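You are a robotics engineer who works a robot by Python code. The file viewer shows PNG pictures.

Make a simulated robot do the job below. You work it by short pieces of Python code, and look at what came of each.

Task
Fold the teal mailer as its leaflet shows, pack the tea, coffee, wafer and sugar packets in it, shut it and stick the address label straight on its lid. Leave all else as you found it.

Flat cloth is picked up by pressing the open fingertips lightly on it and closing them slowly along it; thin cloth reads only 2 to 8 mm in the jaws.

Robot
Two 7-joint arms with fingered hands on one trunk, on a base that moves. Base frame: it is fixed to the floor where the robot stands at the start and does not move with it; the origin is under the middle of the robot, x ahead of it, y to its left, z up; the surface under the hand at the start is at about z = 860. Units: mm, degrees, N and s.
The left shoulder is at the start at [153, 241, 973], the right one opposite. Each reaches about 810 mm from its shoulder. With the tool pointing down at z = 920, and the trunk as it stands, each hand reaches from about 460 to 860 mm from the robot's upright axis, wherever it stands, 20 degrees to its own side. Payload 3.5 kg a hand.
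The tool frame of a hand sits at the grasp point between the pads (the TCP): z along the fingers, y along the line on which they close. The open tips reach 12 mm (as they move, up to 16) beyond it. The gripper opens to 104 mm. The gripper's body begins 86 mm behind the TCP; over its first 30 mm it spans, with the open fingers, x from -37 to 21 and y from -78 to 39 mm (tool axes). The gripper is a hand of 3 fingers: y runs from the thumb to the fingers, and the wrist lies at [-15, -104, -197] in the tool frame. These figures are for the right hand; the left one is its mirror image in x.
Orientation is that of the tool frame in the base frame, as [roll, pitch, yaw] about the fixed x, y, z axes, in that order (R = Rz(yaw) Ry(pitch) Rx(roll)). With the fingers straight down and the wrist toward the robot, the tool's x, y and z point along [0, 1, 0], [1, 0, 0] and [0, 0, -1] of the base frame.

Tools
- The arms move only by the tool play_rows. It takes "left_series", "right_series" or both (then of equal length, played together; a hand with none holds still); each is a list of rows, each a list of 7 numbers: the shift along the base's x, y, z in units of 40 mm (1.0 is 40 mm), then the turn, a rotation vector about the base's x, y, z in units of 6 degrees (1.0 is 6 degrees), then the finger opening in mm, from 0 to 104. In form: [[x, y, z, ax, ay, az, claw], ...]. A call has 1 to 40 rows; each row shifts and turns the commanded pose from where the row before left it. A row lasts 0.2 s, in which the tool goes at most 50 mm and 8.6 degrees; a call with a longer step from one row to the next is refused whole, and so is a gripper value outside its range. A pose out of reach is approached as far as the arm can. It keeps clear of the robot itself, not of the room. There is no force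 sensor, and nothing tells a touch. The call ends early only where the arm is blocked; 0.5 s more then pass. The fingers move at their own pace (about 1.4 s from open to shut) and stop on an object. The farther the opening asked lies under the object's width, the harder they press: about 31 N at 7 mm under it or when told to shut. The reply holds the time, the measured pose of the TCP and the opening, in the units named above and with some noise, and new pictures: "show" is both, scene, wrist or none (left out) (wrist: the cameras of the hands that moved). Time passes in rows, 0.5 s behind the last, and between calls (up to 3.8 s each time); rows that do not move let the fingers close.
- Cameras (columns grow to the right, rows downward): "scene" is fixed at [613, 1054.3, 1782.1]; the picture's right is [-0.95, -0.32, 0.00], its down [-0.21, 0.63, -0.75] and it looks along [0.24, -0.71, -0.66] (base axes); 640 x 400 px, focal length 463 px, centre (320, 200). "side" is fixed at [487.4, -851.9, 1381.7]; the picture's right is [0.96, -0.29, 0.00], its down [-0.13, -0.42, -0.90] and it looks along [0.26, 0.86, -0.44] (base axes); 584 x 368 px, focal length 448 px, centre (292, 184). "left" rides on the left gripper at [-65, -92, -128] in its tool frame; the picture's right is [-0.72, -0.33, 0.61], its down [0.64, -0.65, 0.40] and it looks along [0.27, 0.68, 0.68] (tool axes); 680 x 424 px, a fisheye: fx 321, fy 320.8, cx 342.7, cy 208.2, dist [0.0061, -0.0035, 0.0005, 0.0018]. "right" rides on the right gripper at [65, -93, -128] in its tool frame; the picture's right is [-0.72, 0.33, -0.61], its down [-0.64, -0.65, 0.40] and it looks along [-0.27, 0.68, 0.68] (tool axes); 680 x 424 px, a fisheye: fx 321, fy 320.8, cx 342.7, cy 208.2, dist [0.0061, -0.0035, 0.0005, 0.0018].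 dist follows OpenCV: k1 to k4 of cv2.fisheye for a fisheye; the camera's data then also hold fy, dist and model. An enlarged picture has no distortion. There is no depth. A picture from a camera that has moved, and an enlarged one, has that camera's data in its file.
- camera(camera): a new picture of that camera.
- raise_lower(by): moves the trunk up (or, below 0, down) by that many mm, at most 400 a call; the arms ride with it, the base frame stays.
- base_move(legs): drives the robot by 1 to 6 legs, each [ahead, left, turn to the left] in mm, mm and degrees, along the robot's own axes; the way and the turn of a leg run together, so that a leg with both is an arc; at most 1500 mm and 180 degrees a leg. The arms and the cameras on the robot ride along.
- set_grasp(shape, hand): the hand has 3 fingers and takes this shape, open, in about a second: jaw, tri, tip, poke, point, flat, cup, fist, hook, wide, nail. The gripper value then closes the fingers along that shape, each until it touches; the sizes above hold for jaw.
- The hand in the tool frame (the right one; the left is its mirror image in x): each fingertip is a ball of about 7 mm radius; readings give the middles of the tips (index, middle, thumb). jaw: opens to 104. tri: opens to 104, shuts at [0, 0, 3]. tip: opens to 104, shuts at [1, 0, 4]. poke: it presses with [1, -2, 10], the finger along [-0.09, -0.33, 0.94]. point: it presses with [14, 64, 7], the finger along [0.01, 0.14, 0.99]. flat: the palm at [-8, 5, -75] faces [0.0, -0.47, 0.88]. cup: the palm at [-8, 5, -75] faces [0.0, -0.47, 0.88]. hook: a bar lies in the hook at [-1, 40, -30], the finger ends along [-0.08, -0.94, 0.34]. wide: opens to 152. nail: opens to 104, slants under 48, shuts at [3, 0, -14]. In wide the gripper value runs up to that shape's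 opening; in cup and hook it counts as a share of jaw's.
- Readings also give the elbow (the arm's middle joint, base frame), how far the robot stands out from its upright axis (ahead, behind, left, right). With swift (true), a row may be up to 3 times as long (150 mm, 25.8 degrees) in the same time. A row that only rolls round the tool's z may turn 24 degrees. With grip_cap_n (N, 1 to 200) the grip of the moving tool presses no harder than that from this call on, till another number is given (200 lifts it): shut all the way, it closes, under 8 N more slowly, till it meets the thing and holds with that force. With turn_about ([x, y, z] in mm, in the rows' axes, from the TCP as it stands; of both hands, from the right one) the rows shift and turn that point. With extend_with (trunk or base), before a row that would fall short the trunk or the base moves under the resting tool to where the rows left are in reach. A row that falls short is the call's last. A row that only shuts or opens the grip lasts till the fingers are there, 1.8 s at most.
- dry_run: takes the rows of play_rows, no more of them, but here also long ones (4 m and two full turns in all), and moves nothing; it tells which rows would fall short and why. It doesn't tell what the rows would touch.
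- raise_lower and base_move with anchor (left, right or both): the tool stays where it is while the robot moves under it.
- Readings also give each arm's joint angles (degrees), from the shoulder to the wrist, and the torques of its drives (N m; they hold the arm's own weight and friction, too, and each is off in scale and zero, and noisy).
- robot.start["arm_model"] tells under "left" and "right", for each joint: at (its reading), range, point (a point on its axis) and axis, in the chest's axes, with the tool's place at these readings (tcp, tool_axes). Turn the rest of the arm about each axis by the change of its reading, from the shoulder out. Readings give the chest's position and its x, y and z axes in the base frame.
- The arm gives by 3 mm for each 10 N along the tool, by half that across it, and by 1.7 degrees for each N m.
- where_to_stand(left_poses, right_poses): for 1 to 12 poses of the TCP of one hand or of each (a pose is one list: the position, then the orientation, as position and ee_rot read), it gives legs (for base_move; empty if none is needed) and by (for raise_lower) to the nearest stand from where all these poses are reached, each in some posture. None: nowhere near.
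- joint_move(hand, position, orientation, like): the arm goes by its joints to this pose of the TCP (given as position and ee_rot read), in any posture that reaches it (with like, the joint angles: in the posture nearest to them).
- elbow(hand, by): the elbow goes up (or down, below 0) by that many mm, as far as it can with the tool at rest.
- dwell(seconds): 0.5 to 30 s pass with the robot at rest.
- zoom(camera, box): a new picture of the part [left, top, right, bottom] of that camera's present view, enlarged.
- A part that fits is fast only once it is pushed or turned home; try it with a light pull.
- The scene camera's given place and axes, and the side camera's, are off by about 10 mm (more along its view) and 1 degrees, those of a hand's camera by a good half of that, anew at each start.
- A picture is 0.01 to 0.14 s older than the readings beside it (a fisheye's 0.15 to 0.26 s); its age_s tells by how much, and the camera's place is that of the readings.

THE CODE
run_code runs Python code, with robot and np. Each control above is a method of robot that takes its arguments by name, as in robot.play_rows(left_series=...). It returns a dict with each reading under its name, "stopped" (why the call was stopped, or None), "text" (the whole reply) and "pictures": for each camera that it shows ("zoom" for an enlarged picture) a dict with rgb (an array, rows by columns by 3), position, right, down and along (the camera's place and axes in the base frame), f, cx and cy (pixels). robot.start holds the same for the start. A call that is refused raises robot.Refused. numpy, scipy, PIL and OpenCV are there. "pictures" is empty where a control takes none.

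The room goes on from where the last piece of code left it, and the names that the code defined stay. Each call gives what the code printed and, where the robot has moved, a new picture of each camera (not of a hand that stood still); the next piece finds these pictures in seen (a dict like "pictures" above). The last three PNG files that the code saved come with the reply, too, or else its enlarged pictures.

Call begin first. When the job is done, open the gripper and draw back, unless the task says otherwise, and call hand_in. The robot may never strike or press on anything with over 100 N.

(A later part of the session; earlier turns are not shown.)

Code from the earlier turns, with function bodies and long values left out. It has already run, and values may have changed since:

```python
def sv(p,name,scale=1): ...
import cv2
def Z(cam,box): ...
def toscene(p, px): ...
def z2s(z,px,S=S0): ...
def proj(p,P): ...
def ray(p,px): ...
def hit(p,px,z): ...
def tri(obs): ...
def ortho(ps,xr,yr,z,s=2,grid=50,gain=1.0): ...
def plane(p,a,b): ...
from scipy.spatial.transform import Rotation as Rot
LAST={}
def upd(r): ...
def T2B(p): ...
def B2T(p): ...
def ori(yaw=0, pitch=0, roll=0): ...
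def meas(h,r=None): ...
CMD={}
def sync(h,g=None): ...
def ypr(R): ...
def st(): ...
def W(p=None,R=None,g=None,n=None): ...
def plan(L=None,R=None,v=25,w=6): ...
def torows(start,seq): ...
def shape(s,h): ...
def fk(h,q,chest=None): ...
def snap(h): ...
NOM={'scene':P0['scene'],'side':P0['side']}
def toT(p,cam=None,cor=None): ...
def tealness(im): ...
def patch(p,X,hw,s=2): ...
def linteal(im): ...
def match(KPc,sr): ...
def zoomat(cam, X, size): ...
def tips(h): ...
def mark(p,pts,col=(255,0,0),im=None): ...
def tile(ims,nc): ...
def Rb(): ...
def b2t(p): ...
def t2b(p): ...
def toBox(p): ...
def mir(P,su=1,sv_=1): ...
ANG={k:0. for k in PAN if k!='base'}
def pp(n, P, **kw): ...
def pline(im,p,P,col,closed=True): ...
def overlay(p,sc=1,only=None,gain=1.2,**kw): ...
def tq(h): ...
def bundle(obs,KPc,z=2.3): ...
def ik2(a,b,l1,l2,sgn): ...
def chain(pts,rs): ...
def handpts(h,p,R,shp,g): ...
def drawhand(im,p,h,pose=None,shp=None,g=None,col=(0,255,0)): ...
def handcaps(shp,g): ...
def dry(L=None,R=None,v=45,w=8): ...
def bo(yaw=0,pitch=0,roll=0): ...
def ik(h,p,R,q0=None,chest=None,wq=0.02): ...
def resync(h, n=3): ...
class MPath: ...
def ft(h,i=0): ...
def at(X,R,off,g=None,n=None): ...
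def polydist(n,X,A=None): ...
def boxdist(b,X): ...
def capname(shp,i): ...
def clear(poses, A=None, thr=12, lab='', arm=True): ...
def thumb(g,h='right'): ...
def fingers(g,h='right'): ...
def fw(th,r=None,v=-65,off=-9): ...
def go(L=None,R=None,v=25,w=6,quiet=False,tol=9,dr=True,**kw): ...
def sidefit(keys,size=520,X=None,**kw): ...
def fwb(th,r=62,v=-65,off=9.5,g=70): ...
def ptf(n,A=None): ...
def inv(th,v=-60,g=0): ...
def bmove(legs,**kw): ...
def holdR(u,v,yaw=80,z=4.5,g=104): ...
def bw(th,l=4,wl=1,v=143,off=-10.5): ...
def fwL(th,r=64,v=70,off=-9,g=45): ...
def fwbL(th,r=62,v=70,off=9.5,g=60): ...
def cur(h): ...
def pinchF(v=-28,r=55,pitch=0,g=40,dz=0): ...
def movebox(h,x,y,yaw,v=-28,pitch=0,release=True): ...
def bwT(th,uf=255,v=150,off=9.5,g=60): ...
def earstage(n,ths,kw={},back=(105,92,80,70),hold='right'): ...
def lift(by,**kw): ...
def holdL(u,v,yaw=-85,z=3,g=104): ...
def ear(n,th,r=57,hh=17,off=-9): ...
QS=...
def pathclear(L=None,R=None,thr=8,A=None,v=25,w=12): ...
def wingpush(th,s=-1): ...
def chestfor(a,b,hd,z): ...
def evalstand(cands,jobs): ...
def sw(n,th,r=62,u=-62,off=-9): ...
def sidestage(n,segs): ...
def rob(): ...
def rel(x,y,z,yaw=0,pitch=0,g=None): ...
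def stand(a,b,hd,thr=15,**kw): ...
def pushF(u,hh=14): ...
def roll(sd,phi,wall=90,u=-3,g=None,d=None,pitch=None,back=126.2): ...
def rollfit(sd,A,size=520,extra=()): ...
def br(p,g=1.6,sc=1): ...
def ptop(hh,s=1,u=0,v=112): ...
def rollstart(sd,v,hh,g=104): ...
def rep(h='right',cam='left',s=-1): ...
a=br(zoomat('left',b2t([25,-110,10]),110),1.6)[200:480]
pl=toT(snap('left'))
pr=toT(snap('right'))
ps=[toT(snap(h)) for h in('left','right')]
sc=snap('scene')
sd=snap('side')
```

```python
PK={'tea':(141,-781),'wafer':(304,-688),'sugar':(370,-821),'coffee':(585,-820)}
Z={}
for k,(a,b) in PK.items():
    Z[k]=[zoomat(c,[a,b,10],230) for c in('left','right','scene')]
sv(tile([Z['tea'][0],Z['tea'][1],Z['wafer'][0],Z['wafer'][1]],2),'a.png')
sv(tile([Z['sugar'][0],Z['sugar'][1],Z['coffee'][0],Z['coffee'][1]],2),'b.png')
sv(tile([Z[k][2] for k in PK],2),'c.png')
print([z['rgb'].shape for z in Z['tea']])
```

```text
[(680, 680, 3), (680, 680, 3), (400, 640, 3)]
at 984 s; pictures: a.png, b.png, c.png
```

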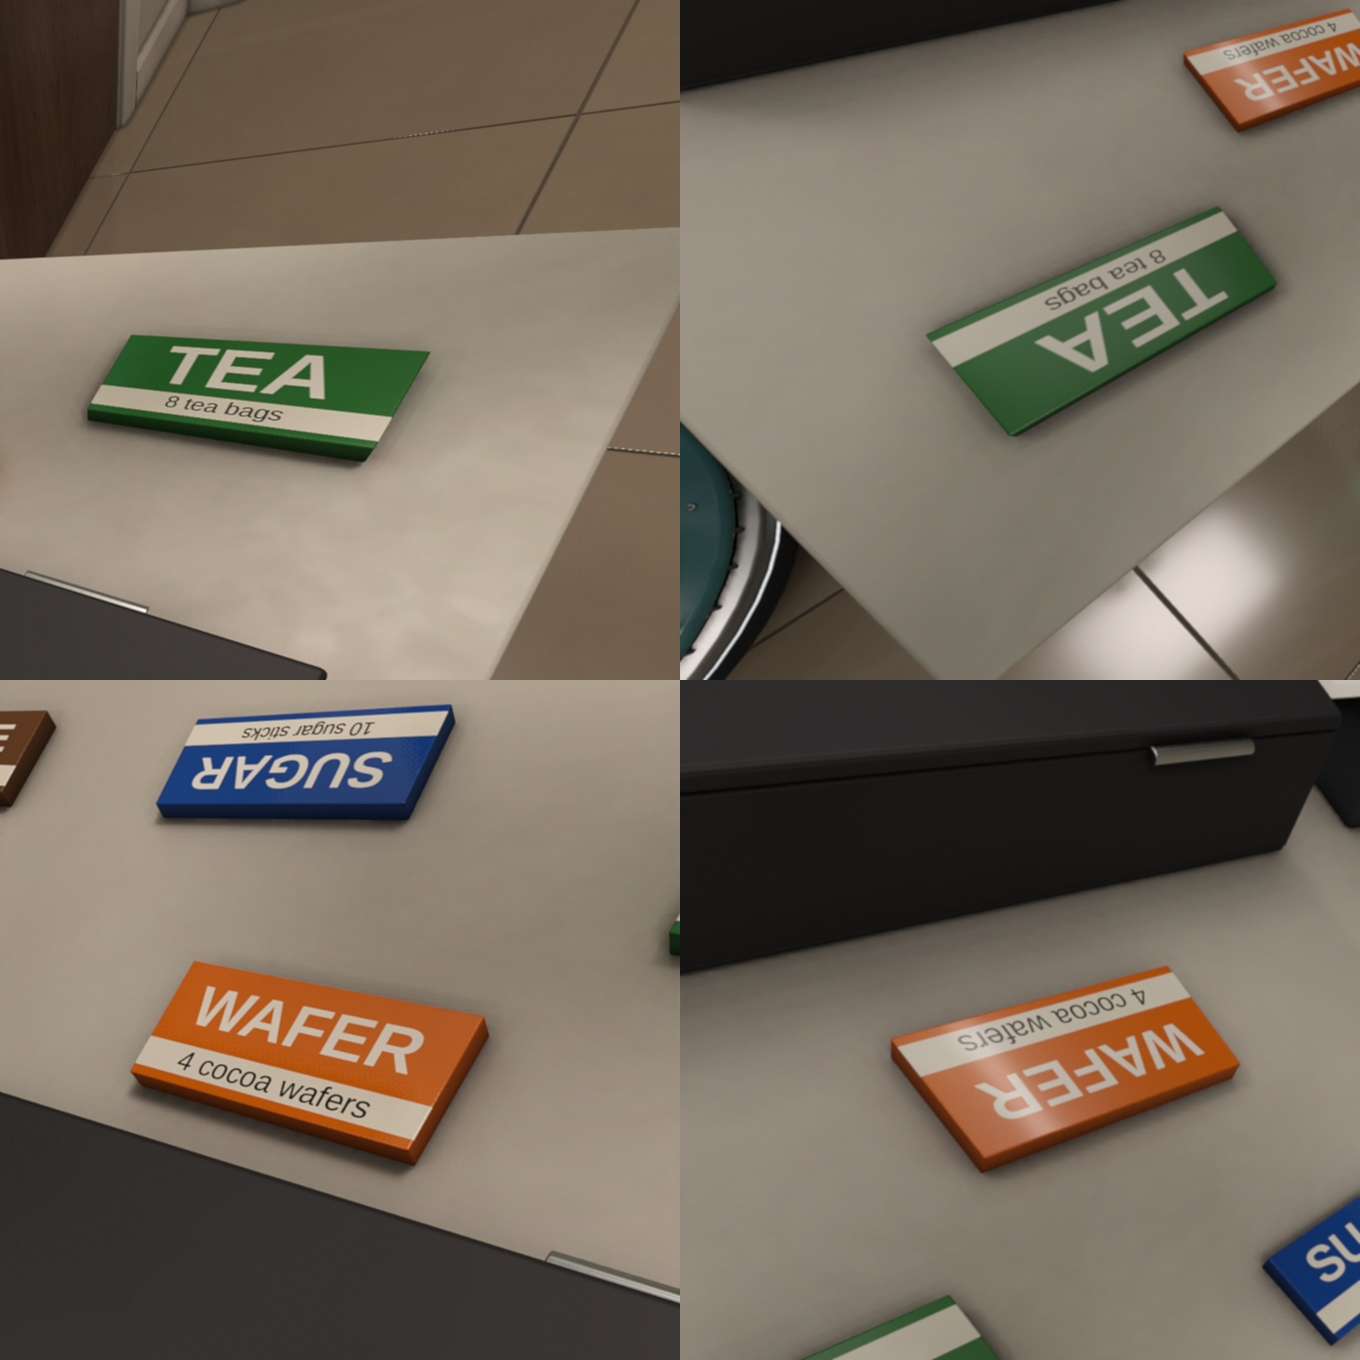

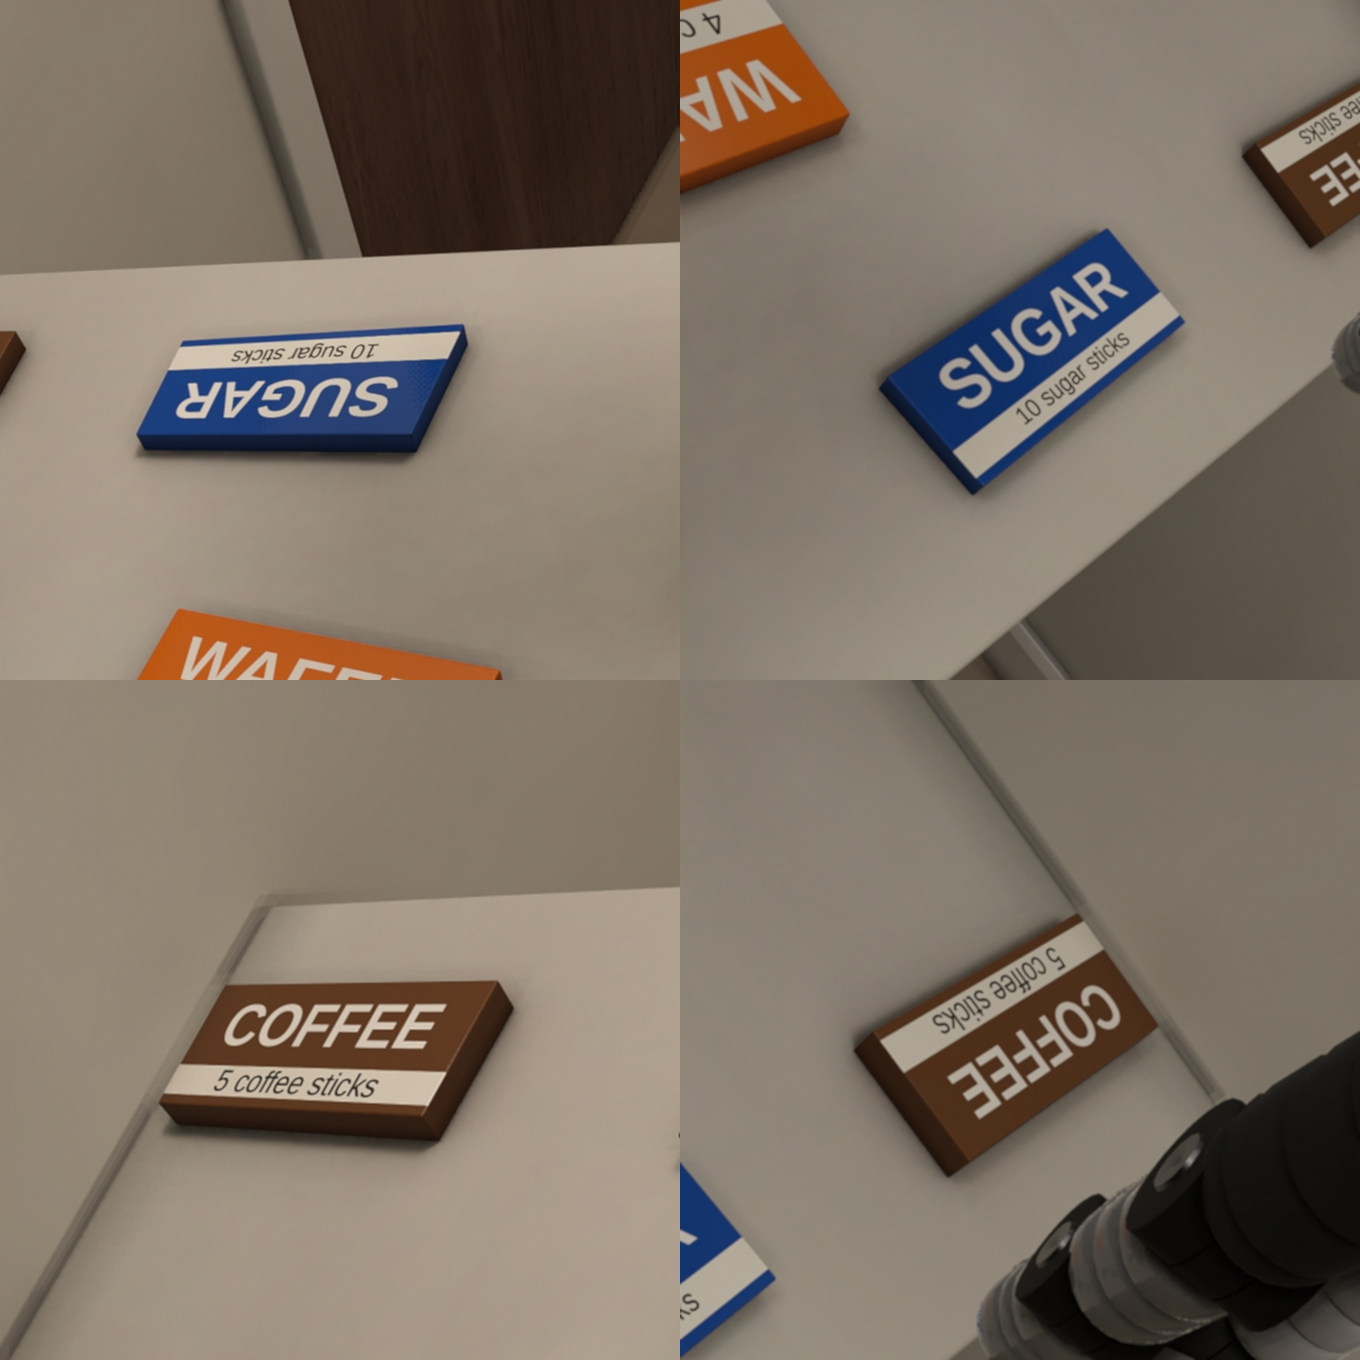

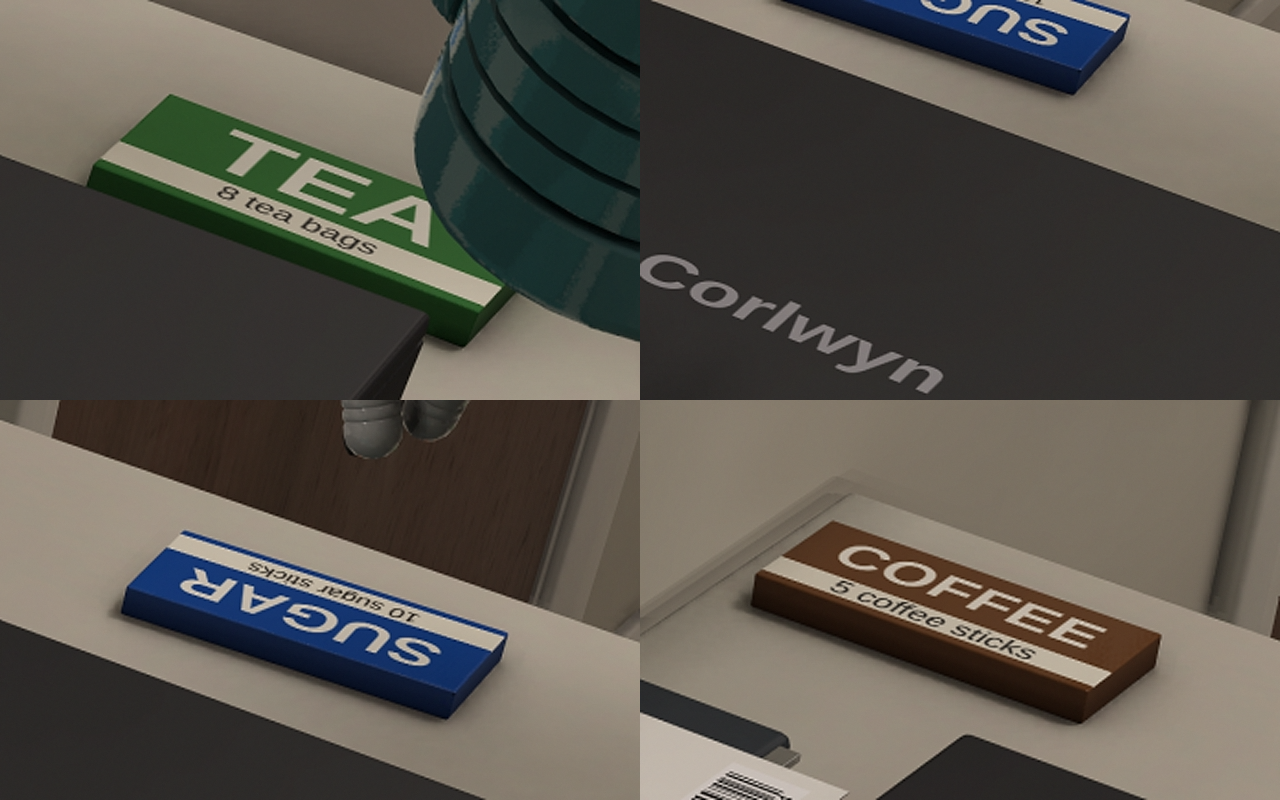

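```python
PX={'tea':([(132,335),(430,352),(373,449),(89,408)],[(595,283),(332,433),(247,335),(539,207)]),
'wafer':([(194,282),(484,337),(410,470),(132,391)],[(558,382),(304,479),(214,361),(488,286)]),
'sugar':([(183,340),(464,325),(416,434),(138,434)],[(505,321),(303,485),(211,375),(428,229)]),
'coffee':([(224,305),(497,301),(421,433),(160,422)],[(479,345),(290,480),(194,353),(397,233)])}
PKT={}
for k,(l,r) in PX.items():
    o=[tri([(Z[k][0],a),(Z[k][1],b)]) for a,b in zip(l,r)]
    C=np.array([x[0] for x in o]);e=(C[0]-C[1]+C[3]-C[2])/2;w=(C[3]-C[0]+C[2]-C[1])/2
    PKT[k]=dict(c=C.mean(0),L=np.linalg.norm(e),W=np.linalg.norm(w),yaw=np.degrees(np.arctan2(e[1],e[0])))
    print(k,C.round(1).tolist(),np.round([x[1][0] for x in o],1),PKT[k])
# bottom corners (left view) to get thickness
for k,top,bot in[('tea',(373,449),(365,461)),('wafer',(410,470),(414,484)),('sugar',(416,434),(416,452)),('coffee',(421,433),(438,460))]:
    X=tri([(Z[k][0],PX[k][0][2]),(Z[k][1],PX[k][1][2])])[0]
    hs=np.arange(0,30,.25);d=[np.linalg.norm(proj(Z[k][0],X-[0,0,h])-bot) for h in hs];print(k,X,hs[np.argmin(d)],min(d))
print(robot.start['arm_model']['right']['range'])
sv(np.zeros((8,8,3),np.uint8),'a.png')
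```

```text
tea [[203.6, -809.4, 10.9], [80.5, -805.2, 11.2], [82.1, -748.5, 10.9], [206.0, -753.5, 10.9]] [1.2 0.7 1.1 0.7] {'c': array([ 143.1, -779.2,   11. ]), 'L': np.float64(123.61963999798755), 'W': np.float64(56.36922959617186), 'yaw': np.float64(-2.131928115937667)}
wafer [[365.1, -712.8, 11.5], [246.2, -711.4, 10.8], [247.4, -656.7, 10.5], [366.7, -658.6, 11.0]] [1.  1.  0.5 0.6] {'c': array([ 306.4, -684.9,   10.9]), 'L': np.float64(119.08612556053151), 'W': np.float64(54.42930437967126), 'yaw': np.float64(-0.7839642782355473)}
sugar [[433.9, -838.9, 7.5], [319.6, -845.8, 6.9], [316.0, -798.7, 7.9], [431.0, -792.2, 6.8]] [0.8 0.6 0.5 0.6] {'c': array([ 375.1, -818.9,    7.3]), 'L': np.float64(114.85190025188274), 'W': np.float64(46.99431816569716), 'yaw': np.float64(3.3322084285304197)}
coffee [[660.1, -842.7, 8.2], [529.7, -843.5, 8.3], [528.4, -792.4, 9.2], [657.7, -791.2, 8.9]] [1.2 0.8 1.4 1. ] {'c': array([ 594. , -817.5,    8.6]), 'L': np.float64(129.890230889805), 'W': np.float64(51.39117716171309), 'yaw': np.float64(0.4492496976549099)}
tea [  82.1 -748.5   10.9] 13.25 2.6340433971293327
wafer [ 247.4 -656.7   10.5] 10.25 3.080481580231533
sugar [ 316.  -798.7    7.9] 9.75 3.780715509538764
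coffee [ 528.4 -792.4    9.2] 11.25 3.2017568390678828
[[-66.0, 170.0], [-23.0, 147.0], [-147.0, 147.0], [2.0, 144.0], [-164.0, 164.0], [-115.0, 115.0], [-172.0, 172.0]]
at 984 s; pictures: a.png
```

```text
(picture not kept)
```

```python
for a,b,r in handcaps('jaw',70): print(a.round(0),b.round(0),r)
for k in PKT:
    P=PKT[k];c=P['c']
    for h,y in(('right',90),('left',-90)):
        QS.clear();clear({h:(np.array([c[0],c[1],12]),ori(y+P['yaw']),'jaw',P['W']+18)},thr=15,lab=k+' '+h)
print(LAST['text'][:1800])
sv(np.zeros((8,8,3),np.uint8),'a.png')
```

```text
[ 14.  26. -85.] [ 10.  54. -36.] 10
[ 10.  54. -36.] [ 7. 51. -7.] 9
[ 7. 51. -7.] [ 6. 42.  4.] 7.5
[-14.  26. -85.] [-12.  54. -36.] 10
[-12.  54. -36.] [-11.  51.  -7.] 9
[-11.  51.  -7.] [-11.  42.   4.] 7.5
[  6. -27. -94.] [  2. -39. -54.] 15
[  2. -39. -54.] [  0. -46. -15.] 10
[  0. -46. -15.] [  0. -43.   3.] 7.5
[ -21.  -65. -125.] [ -18.  -20. -106.] 21
[ -18.  -20. -106.] [-18.  18. -85.] 17
[   1.  -65. -125.] [   4.  -20. -106.] 21
[   4.  -20. -106.] [  4.  18. -85.] 17
[ -15.  -90. -160.] [ -15. -104. -197.] 40
[  30.  -95. -150.] [  65.  -93. -134.] 20
tea right R-table:I2=10,I3=1,M2=10,M3=1,T3=2
tea left L IK e=35 q=[69, -23, -90, 25, 102, -41, -59] | L-table:I2=10,I3=1,M2=10,M3=1,T3=2
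wafer right R IK e=50 q=[70, 2, -31, 11, 68, -63, -96] | R-table:I2=10,I3=1,M2=10,M3=1,T3=2 | R-case:I1=1,I2=2,I3=6,M1=1,M2=2,M3=6
wafer left L IK e=93 q=[70, -18, -66, 11, 92, -39, -80] | L-table:I2=10,I3=1,M2=10,M3=1,T3=2 | L-case:T1=10,T2=8,T3=10
sugar right R IK e=103 q=[71, 12, -36, 11, 74, -59, -109] | R-table:I2=9,I3=1,M2=9,M3=1,T3=2
sugar left L IK e=184 q=[71, -23, -90, 15, 109, -19, -68] | L-table:I2=9,I3=1,M2=9,M3=1,T3=2
coffee right R IK e=254 q=[74, 10, -66, 11, 105, -30, -108] | R-table:I2=10,I3=1,M2=10,M3=1,T3=2
coffee left L IK e=345 q=[73, -21, -76, 11, 104, -13, -82] | L-table:I2=10,I3=1,M2=10,M3=1,T3=2
11.43 times; it has an f, cx and cy of its own
at 984 s; pictures: a.png
```

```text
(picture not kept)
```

```python
def pk(k,y,z=12): 
    P=PKT[k];return W([P['c'][0],P['c'][1],z],ori(y+P['yaw']))
print('tea R, wafer L')
evalstand([(a,b,hd,z) for a in(-335,) for b in(-600,-700,-800) for hd in(0,-15) for z in(414,300,200)],{'right':[pk('tea',90,150),pk('tea',90)],'left':[pk('wafer',-90,150),pk('wafer',-90)]})
print('coffee R, sugar L')
evalstand([(a,b,hd,z) for a,b,hd in[(-335,-700,0),(-335,-700,25),(-335,-800,35),(-200,-1150,35),(0,-1240,60),(200,-1240,90)] for z in(414,300,200,130)],{'right':[pk('coffee',90,120),pk('coffee',90)],'left':[pk('sugar',-90,120),pk('sugar',-90),pk('sugar',90)]})
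print({k:v for k,v in LAST.items() if 'stand' in k or 'trunk' in k})
print(B2T(NOM['side']['position']))
sv(np.zeros((8,8,3),np.uint8),'a.png')
```

```text
tea R, wafer L
(-335, -600, 0, 414) r:25j6,38j6 l:X43,X65
(-335, -600, 0, 300) r:14j6,27j6 l:X23,X26
(-335, -600, 0, 200) r:4j6,17j6 l:X12,-2j4
(-335, -600, -15, 414) r:23j6,32j2 l:X4,X24
(-335, -600, -15, 300) r:13j6,24j6 l:33j4,29j4
(-335, -600, -15, 200) r:5j6,15j6 l:26j6,38j6
(-335, -700, 0, 414) r:30j6,43j6 l:X26,X46
(-335, -700, 0, 300) r:18j6,31j6 l:X5,X8
(-335, -700, 0, 200) r:9j6,21j6 l:18j4,30j2
(-335, -700, -15, 414) r:25j2,22j2 l:27j4,X7
(-335, -700, -15, 300) r:18j6,29j2 l:31j6,43j6
(-335, -700, -15, 200) r:11j6,21j6 l:21j6,35j6
(-335, -800, 0, 414) r:34j6,32j2 l:X19,X38
(-335, -800, 0, 300) r:22j6,35j6 l:11j4,-1j4
(-335, -800, 0, 200) r:13j6,24j6 l:16j6,27j6
(-335, -800, -15, 414) r:12j2,7j2 l:33j4,X2
(-335, -800, -15, 300) r:13j2,16j2 l:26j6,39j6
(-335, -800, -15, 200) r:10j2,16j2 l:16j6,31j6
coffee R, sugar L
(-335, -700, 0, 414) r:X215,X237 l:X93,X113,X164
(-335, -700, 0, 300) r:X180,X189 l:X65,X71,X124
(-335, -700, 0, 200) r:X157,X154 l:X49,X43,X104
(-335, -700, 0, 130) r:X146,X136 l:X44,X29,X96
(-335, -700, 25, 414) r:X143,X162 l:X178,X199,X260
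(-335, -700, 25, 300) r:X116,X122 l:X154,X162,X247
(-335, -700, 25, 200) r:X101,X95 l:X141,X140,X210
(-335, -700, 25, 130) r:X96,X82 l:X136,X129,X206
(-335, -800, 35, 414) r:X123,X142 l:X186,X206,X253
(-335, -800, 35, 300) r:X98,X103 l:X164,X171,X241
(-335, -800, 35, 200) r:X84,X78 l:X151,X150,X208
(-335, -800, 35, 130) r:X80,X66 l:X147,X141,X205
(-200, -1150, 35, 414) r:X116,X139 l:X85,X101,X77
(-200, -1150, 35, 300) r:X84,X91 l:X62,X65,X41
(-200, -1150, 35, 200) r:X64,X59 l:X47,X40,X21
(-200, -1150, 35, 130) r:X57,X43 l:X42,X27,X13
(0, -1240, 60, 414) r:31j4,-0j4 l:X61,X76,X25
(0, -1240, 60, 300) r:35j6,47j6 l:X39,X42,0j2
(0, -1240, 60, 200) r:21j6,33j6 l:X27,X19,2j6
(0, -1240, 60, 130) r:12j6,23j6 l:X24,X8,0j2
(200, -1240, 90, 414) r:22j4,34j4 l:X47,X60,0j2
(200, -1240, 90, 300) r:8j6,15j4 l:X33,X35,0j2
(200, -1240, 90, 200) r:12j4,6j4 l:X27,X21,0j6
(200, -1240, 90, 130) r:0j6,0j6 l:X27,X16,0j2
{'trunk travel left (down, up)': [-367.0, 387.0], 'stands out': [641.0, 240.0, 416.0, 531.0]}
[  459.5 -1051.7   521.7]
at 984 s; pictures: a.png
```

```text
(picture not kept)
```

```python
stand(-338,-700,-15)
st()
L=[W([230,-620,300],ori(-50,0),80)];R=[W([150,-900,300],ori(50,0),80)]
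pathclear(L,R,thr=20)
go(L=L,R=R,v=30,w=7)
lift(-110)
st()
```

```text
base None [-342.5 -706.3] -14.9 chest [-313.7 -712.6  416.2]
L [ 218.5 -781.3  259.2] ypr [-40.8  -4.9   0.1] gap 102.2 jaw | err [0. 0. 0.] 0.0deg | q [ 93  26 -78  87  70 -75  36]
R [  104.4 -1183.    258.1] ypr [-0.6 -4.9  0. ] gap 103.1 jaw | err [0. 0. 0.] 0.0deg | q [ 64  49 -33  89  62 -90   8]
L [ 232.1 -621.7  300.8] ypr [-49.9   0.2   0.2] gap 79.3 jaw | err [ 2.1 -1.7  0.8] 0.3deg | q [ 90  54 -69 100  84 -71  10]
R [ 151.6 -901.   300.1] ypr [49.9  0.1  0. ] gap 82.0 jaw | err [ 1.6 -1.   0.1] 0.1deg | q [ 75  19 -42  87  72 -91 -12]
trunk None [-285.4 -719.   307.1]
L [ 231.  -618.8  190.6] ypr [-50.3  -0.2  -0.3] gap 79.3 jaw | err [0. 0. 0.] 0.0deg | q [ 77  51 -43 107  76 -85  11]
R [ 151.  -898.5  192.8] ypr [49.9  0.2 -0.1] gap 80.5 jaw | err [0. 0. 0.] 0.0deg | q [ 76  19 -38  95  71 -96  -7]
at 991 s; pictures: scene, right, left, side
```

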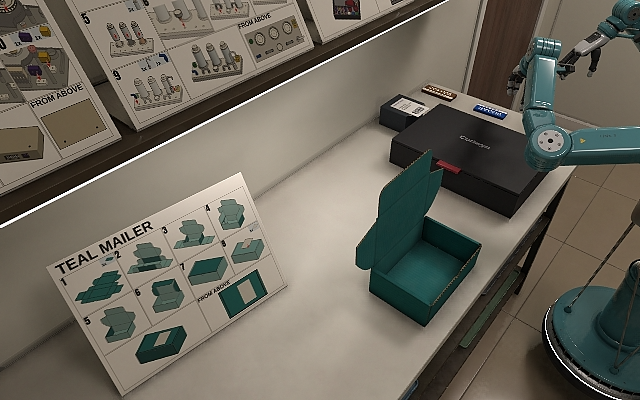

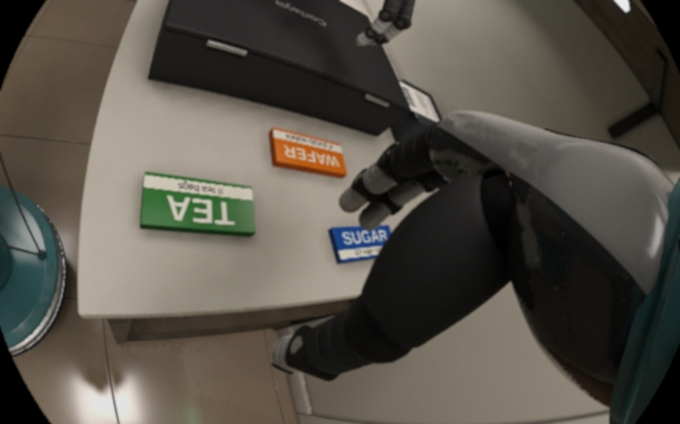

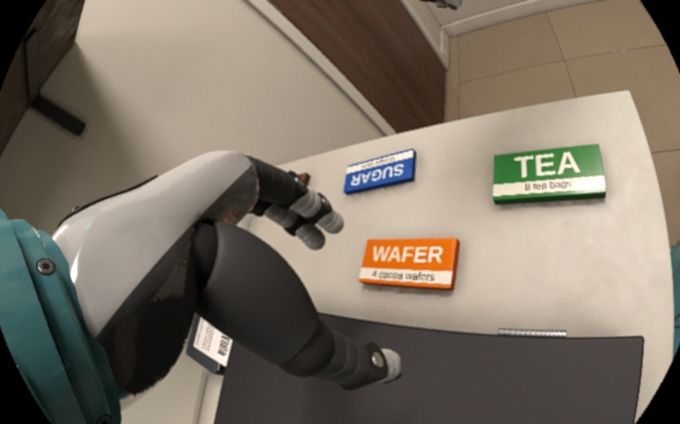

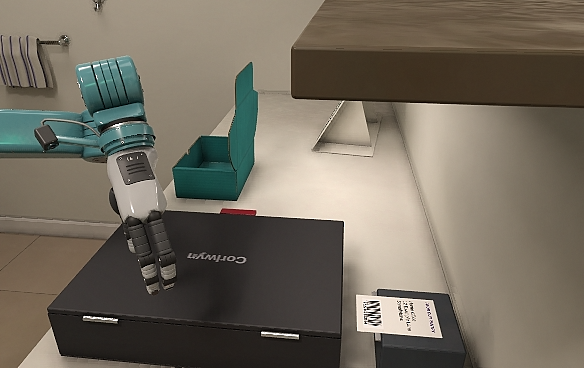

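```python
pl=toT(seen['left'],'left')
for px in[(450,34),(560,8),(445,112),(397,131)]: print(px,hit(pl,px,-860).round())
def pcorners(k,z=None):
    P=PKT[k];Rz=Rot.from_euler('z',P['yaw'],degrees=True);c=P['c'].copy()
    if z is not None: c[2]=z
    return np.array([c+Rz.apply([sx*P['L']/2,sy*P['W']/2,0]) for sx,sy in[(1,-1),(-1,-1),(-1,1),(1,1)]])
def pdraw(p,ks,g=1.4):
    im=br(p,g).copy()
    for k in ks:
        C=pcorners(k);X=np.vstack([np.linspace(C[i],C[(i+1)%4],12) for i in range(4)])
        for uv in proj(p,X): cv2.circle(im,(int(round(uv[0])),int(round(uv[1]))),1,(255,0,255),-1)
    return im
resync('left');resync('right')
w=pk('tea',90,50);w['g']=78
R=[W([143,-800,150],w['R'],78),w]
pathclear(None,R,thr=20)
go(R=R,v=25,w=7)
zr=zoomat('right',PKT['tea']['c'],200);zl=zoomat('left',PKT['tea']['c'],200)
sv(tile([pdraw(zr,['tea']),pdraw(zl,['tea'])],2),'a.png')
```

```text
(450, 34) [  650. -2438.  -860.]
(560, 8) [  -99. -2401.  -860.]
(445, 112) [  677. -1740.  -860.]
(397, 131) [  967. -1685.  -860.]
L [ 231.7 -619.   191. ] ypr [-50.3  -0.2  -0.3] gap 79.3 jaw | err [-0.   0.  -0.1] 0.0deg | q [ 77  51 -43 107  76 -85  11]
R [ 141.9 -778.5   47.5] ypr [88.  -0.2  0. ] gap 78.8 jaw | err [-1.2  0.7 -2.5] 0.2deg | q [ 70   6 -55  77  79 -84 -45]
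at 997 s; pictures: scene, right, side, a.png
```

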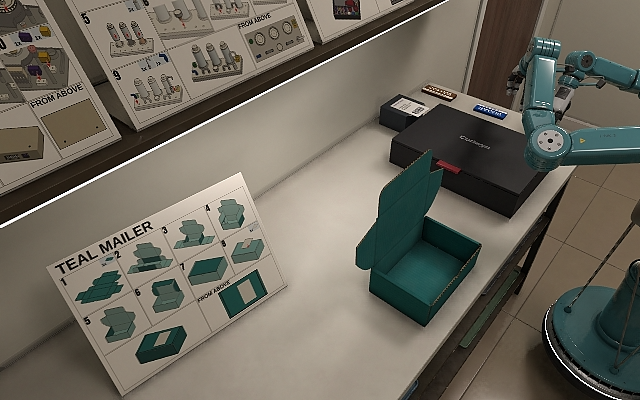

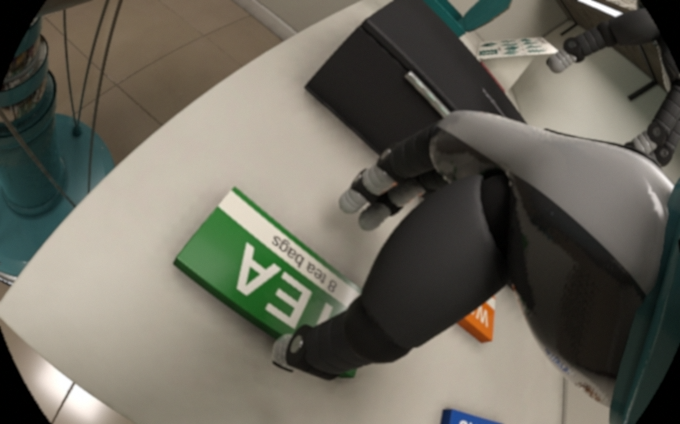

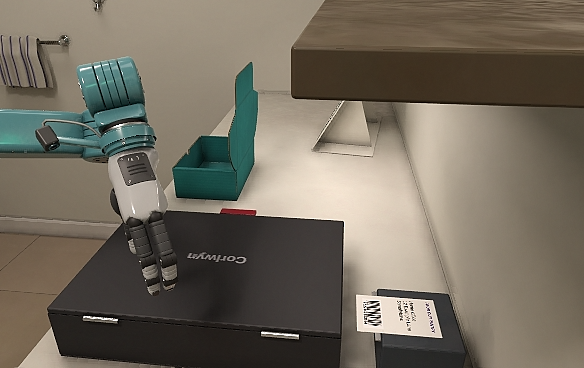

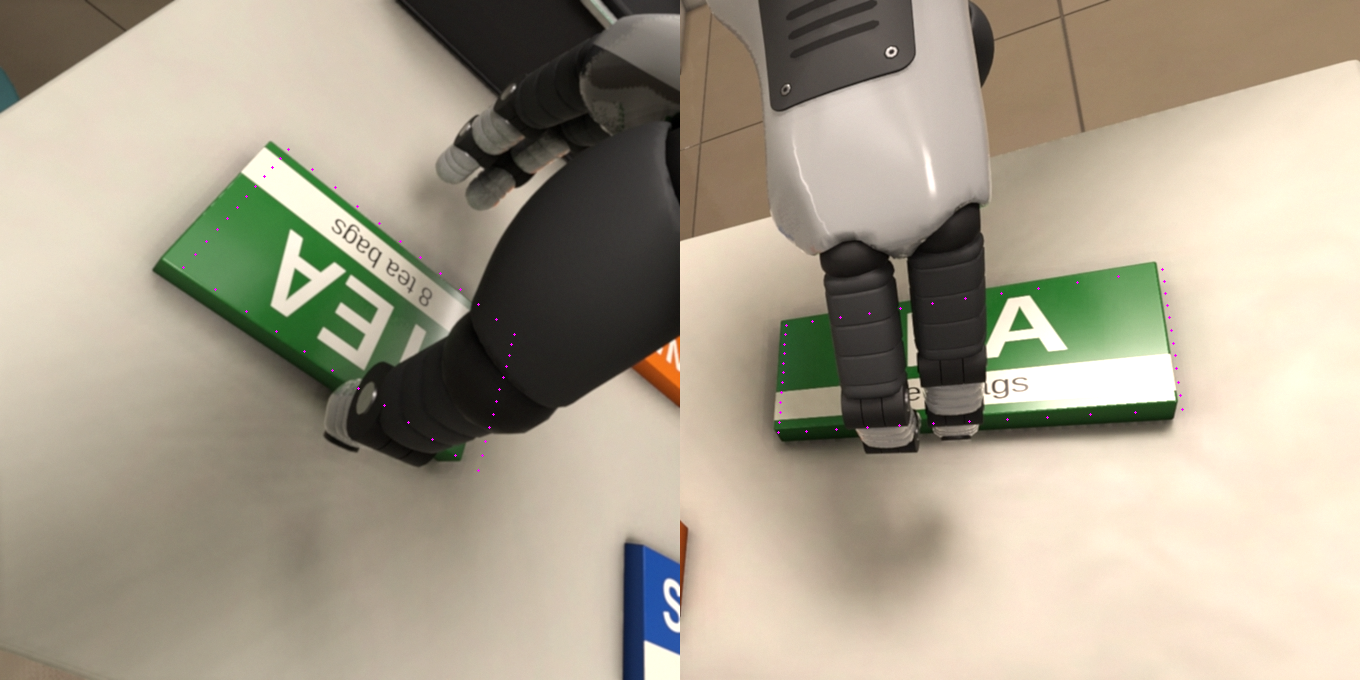

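```python
def mean(h,n=3):
    ps=[]
    for i in range(n): upd(robot.dwell(seconds=0.5));ps.append(meas(h)[0])
    return np.mean(ps,0)
c=PKT['tea']['c']
go(R=[W([c[0]-1,c[1],22])],v=10);print(mean('right'),CMD['right'][0],tips('right').round(1))
go(R=[W([c[0]-1,c[1],12.5])],v=4);print(mean('right'),CMD['right'][0],tips('right').round(1))
go(R=[W(g=60,n=3),W(g=40,n=4),W(n=3)],grip_cap_n=10);print(tips('right').round(1))
zr=zoomat('right',PKT['tea']['c'],200);zl=zoomat('left',PKT['tea']['c'],200)
sv(tile([pdraw(zr,['tea']),pdraw(zl,['tea'])],2),'a.png')
```

```text
L [ 231.8 -619.1  191. ] ypr [-50.3  -0.2  -0.3] gap 79.3 jaw | err [ 0.  -0.1 -0.1] 0.0deg | q [ 77  51 -43 107  76 -85  11]
R [ 140.5 -779.9   21.6] ypr [88.  -0.2  0. ] gap 78.8 jaw | err [-1.5 -0.7 -0.4] 0.2deg | q [ 68   7 -56  76  78 -81 -48]
[ 140.3 -780.    21.6] [ 142.1 -779.2   22. ] [[ 135.9 -734.    18.3]
 [ 152.7 -734.5   18.3]
 [ 138.4 -827.    18.4]]
L [ 231.7 -619.1  191. ] ypr [-50.3  -0.2  -0.3] gap 79.3 jaw | err [-0.1 -0.  -0.1] 0.0deg | q [ 77  51 -43 107  76 -85  11]
R [ 141.  -778.8   12.6] ypr [88.  -0.2  0. ] gap 78.7 jaw | err [-1.   0.4  0.1] 0.2deg | q [ 67   7 -57  75  78 -81 -48]
[ 141.  -778.8   12.6] [ 142.1 -779.2   12.5] [[ 136.6 -732.8    9.3]
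 [ 153.4 -733.3    9.3]
 [ 139.1 -825.8    9.4]]
L [ 231.8 -619.1  191. ] ypr [-50.3  -0.2  -0.3] gap 79.3 jaw | err [ 0.  -0.1 -0.1] 0.0deg | q [ 77  51 -43 107  76 -85  11]
R [ 141.  -778.8   12.3] ypr [88.  -0.2  0. ] gap 52.9 jaw | err [-1.   0.4 -0.2] 0.2deg | q [ 67   7 -57  75  78 -81 -48]
[[ 136.4 -744.6    8.3]
 [ 153.2 -743.8    7.9]
 [ 140.2 -812.5    9.3]]
at 1004 s; pictures: scene, right, side, a.png
```

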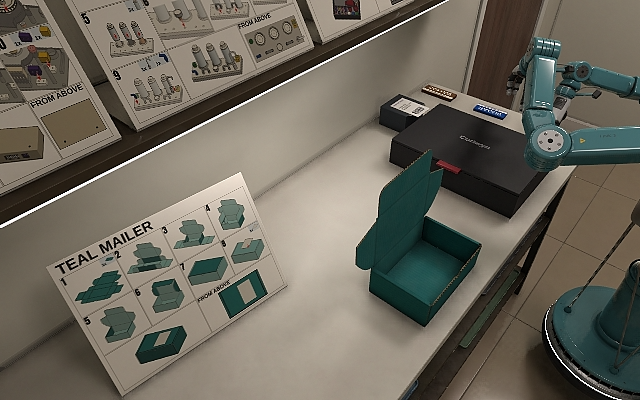

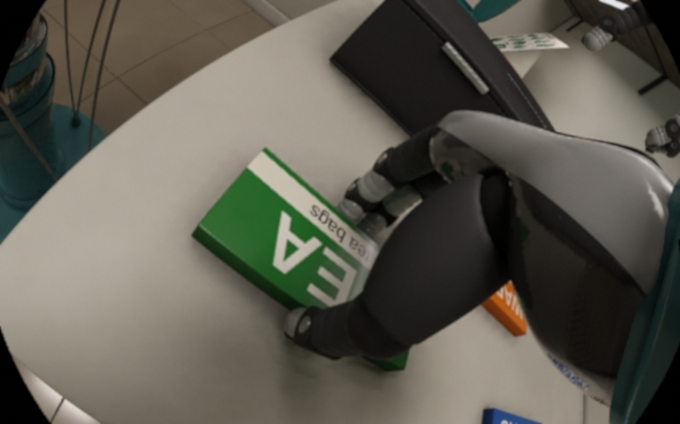

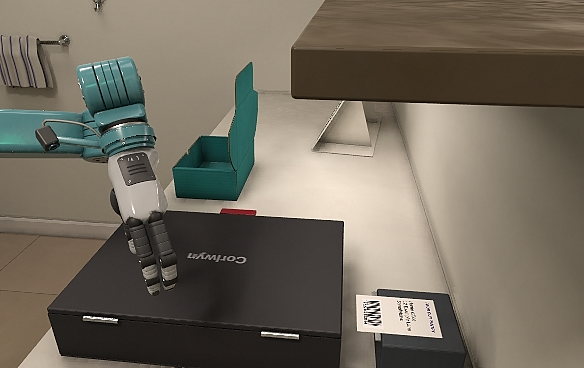

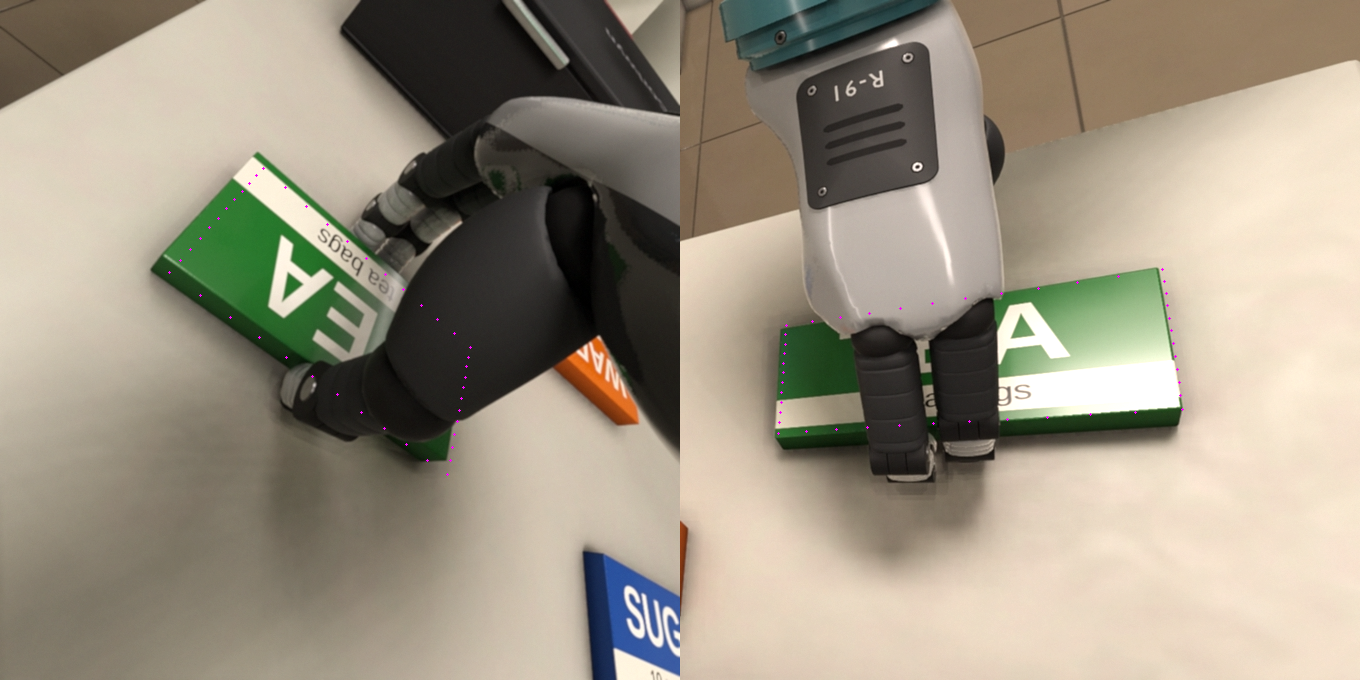

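```python
p0=CMD['right'][0]
go(R=[W(p0+[0,0,30])],v=6)
za=zoomat('left',PKT['tea']['c']+[0,0,20],250)
go(R=[W(p0+[0,0,130]),W([100,-930,150],ori(70,0))],v=20,w=5)
w=pk('wafer',-90,135);w['g']=72
L=[W([290,-680,170],w['R'],72),w]
pathclear(L,None,thr=20)
go(L=L,v=25,w=7)
zl=zoomat('left',PKT['wafer']['c'],260);zr=zoomat('right',PKT['wafer']['c'],260)
sv(tile([br(za,1.4),pdraw(zl,['wafer']),pdraw(zr,['wafer'])],3),'a.png',0.8)
```

```text
L [ 231.7 -619.   191. ] ypr [-50.3  -0.2  -0.3] gap 79.3 jaw | err [-0.   0.  -0.1] 0.0deg | q [ 77  51 -43 107  76 -85  11]
R [ 142.4 -778.9   43. ] ypr [88.  -0.2  0. ] gap 52.9 jaw | err [0.3 0.3 0.5] 0.2deg | q [ 70   6 -55  76  79 -83 -46]
L [ 231.9 -618.9  190.8] ypr [-50.3  -0.2  -0.3] gap 79.3 jaw | err [ 0.1  0.2 -0.3] 0.0deg | q [ 77  51 -43 107  76 -85  11]
R [  99.9 -930.4  152.2] ypr [70.5 -0.2  0. ] gap 52.8 jaw | err [-0.1 -0.4  2.2] 0.5deg | q [ 72  31 -41 100  88 -93 -27]
L [ 304.8 -684.8  135.6] ypr [-90.5   0.2   0.3] gap 74.0 jaw | err [-1.6  0.   0.6] 0.5deg | q [ 84  27 -47  59  88 -88 -50]
R [ 100.  -930.5  152.1] ypr [70.  -0.1 -0.1] gap 52.7 jaw | err [-0.  -0.5  2.1] 0.1deg | q [ 72  31 -41 100  87 -93 -26]
at 1011 s; pictures: scene, right, left, side, a.png
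```

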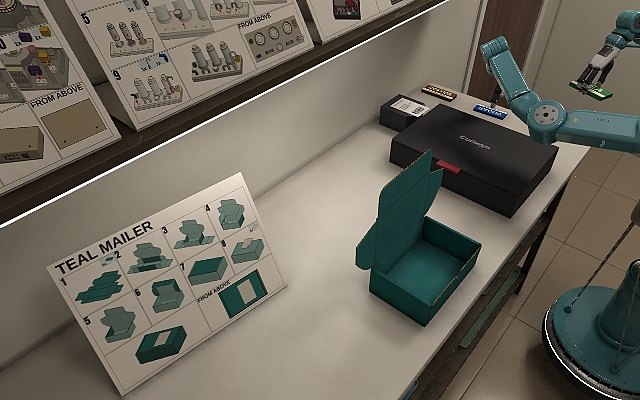

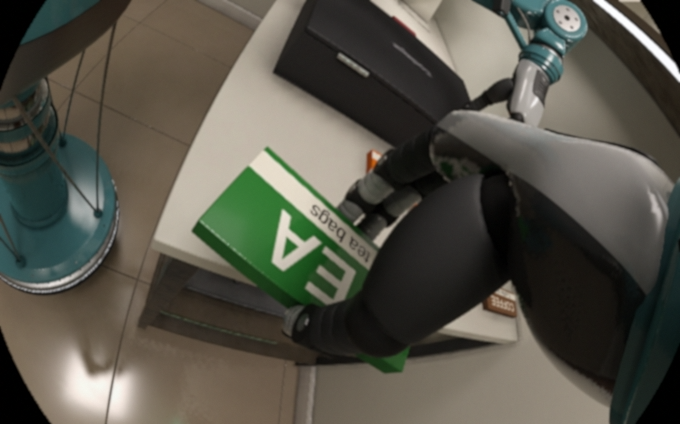

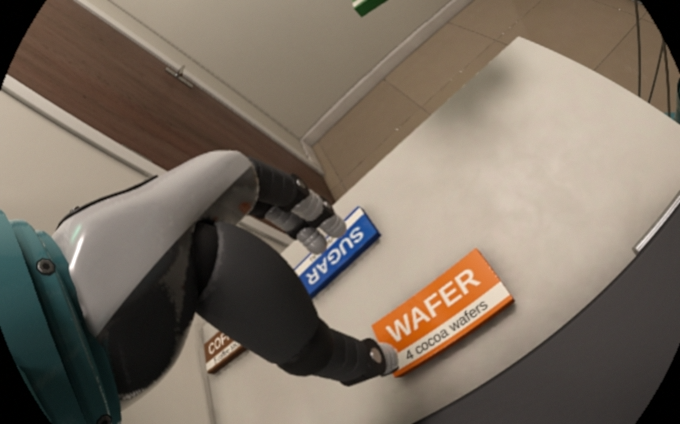

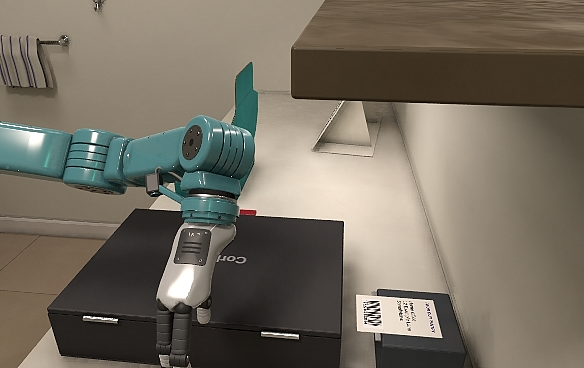

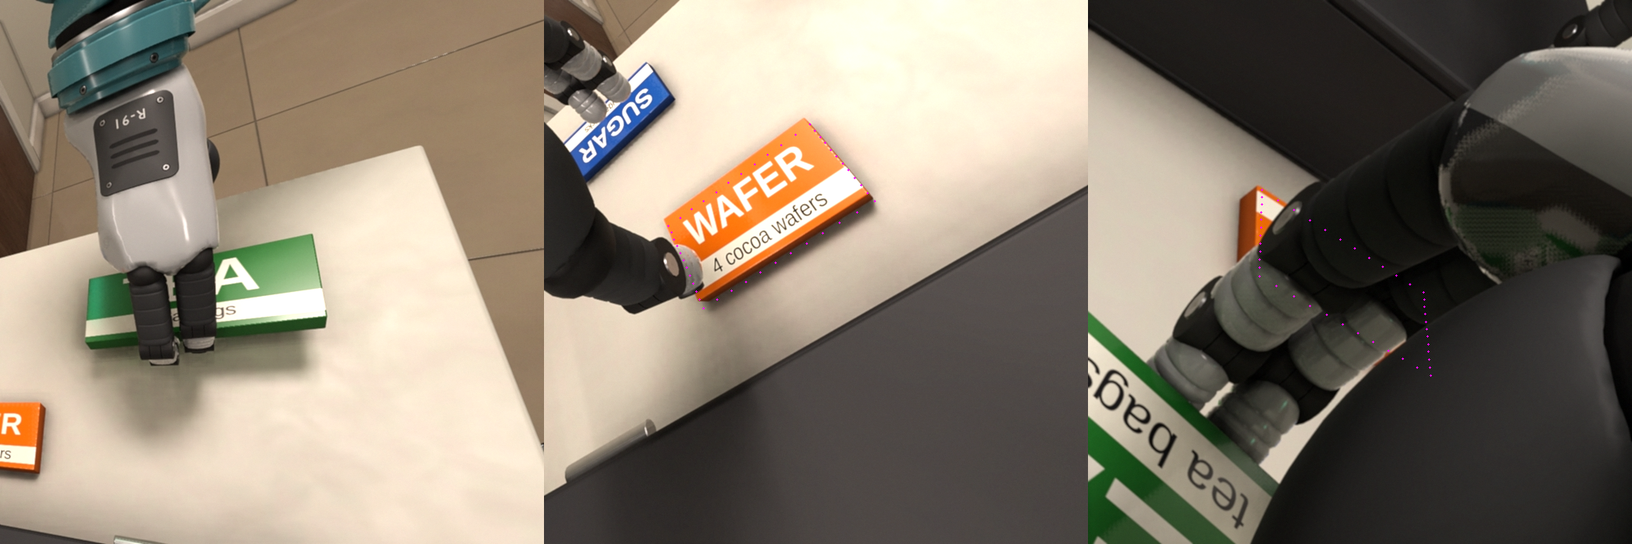

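```python
print([hit(zl,px,90).round() for px in[(100,565),(600,280)]])
c=PKT['wafer']['c']+[0,-2.5,0]
L=[W([c[0],c[1],60]),W([c[0],c[1],24])]
pathclear(L,None,thr=10)
go(L=L,v=14);e=mean('left')-CMD['left'][0];print(e)
go(L=[W([c[0],c[1],12.3-e[2]*.5])],v=4);print(mean('left'),tips('left').round(1))
go(L=[W(g=58,n=3),W(g=38,n=4),W(n=3)],grip_cap_n=10);print(tips('left').round(1))
z1=zoomat('left',c,240)
if LAST['left_finger_gap']>46:
    go(L=[W(CMD['left'][0]+[0,0,30])],v=6)
    z2=zoomat('left',c+[0,0,30],240)
    sv(tile([br(z1,1.4),br(z2,1.4)],2),'a.png',0.8)
```

```text
[array([ 387., -611.,   90.]), array([ 215., -612.,   90.])]
L [ 308.  -687.6   22.7] ypr [-90.5   0.2   0.3] gap 74.0 jaw | err [ 1.6 -0.2 -1.3] 0.5deg | q [ 73  26 -48  56  84 -78 -58]
R [  99.8 -930.4  152.2] ypr [70.  -0.1 -0.1] gap 52.8 jaw | err [-0.2 -0.4  2.2] 0.1deg | q [ 72  31 -41 100  87 -93 -26]
[ 1.7 -0.1 -1.3]
L [ 306.9 -687.    11.4] ypr [-90.5   0.2   0.3] gap 74.0 jaw | err [ 0.5  0.4 -1.6] 0.5deg | q [ 72  25 -48  55  84 -78 -59]
R [  99.9 -930.5  152.1] ypr [70.  -0.1 -0.1] gap 52.8 jaw | err [-0.1 -0.5  2.1] 0.1deg | q [ 72  31 -41 100  87 -93 -26]
[ 306.9 -687.    11.5] [[ 300.2 -730.6    8.4]
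 [ 317.5 -729.9    7.6]
 [ 307.5 -643.1    8.7]]
L [ 307.  -686.9   11.4] ypr [-90.5   0.2   0.3] gap 50.1 jaw | err [ 0.6  0.4 -1.6] 0.5deg | q [ 72  25 -48  55  84 -78 -59]
R [ 100.  -930.5  152.1] ypr [70.  -0.1 -0.1] gap 52.8 jaw | err [-0.  -0.5  2.1] 0.1deg | q [ 72  31 -41 100  87 -93 -26]
[[ 301.  -719.9    7.4]
 [ 317.4 -720.4    7.6]
 [ 307.3 -653.9    8.5]]
L [ 306.5 -688.    43.7] ypr [-90.5   0.2   0.3] gap 50.1 jaw | err [ 0.2 -0.6  0.8] 0.5deg | q [ 74  26 -47  57  84 -80 -56]
R [ 100.  -930.5  152.1] ypr [70.  -0.1 -0.1] gap 52.8 jaw | err [-0.  -0.5  2.1] 0.1deg | q [ 72  31 -41 100  87 -93 -26]
at 1022 s; pictures: scene, left, side, a.png
```

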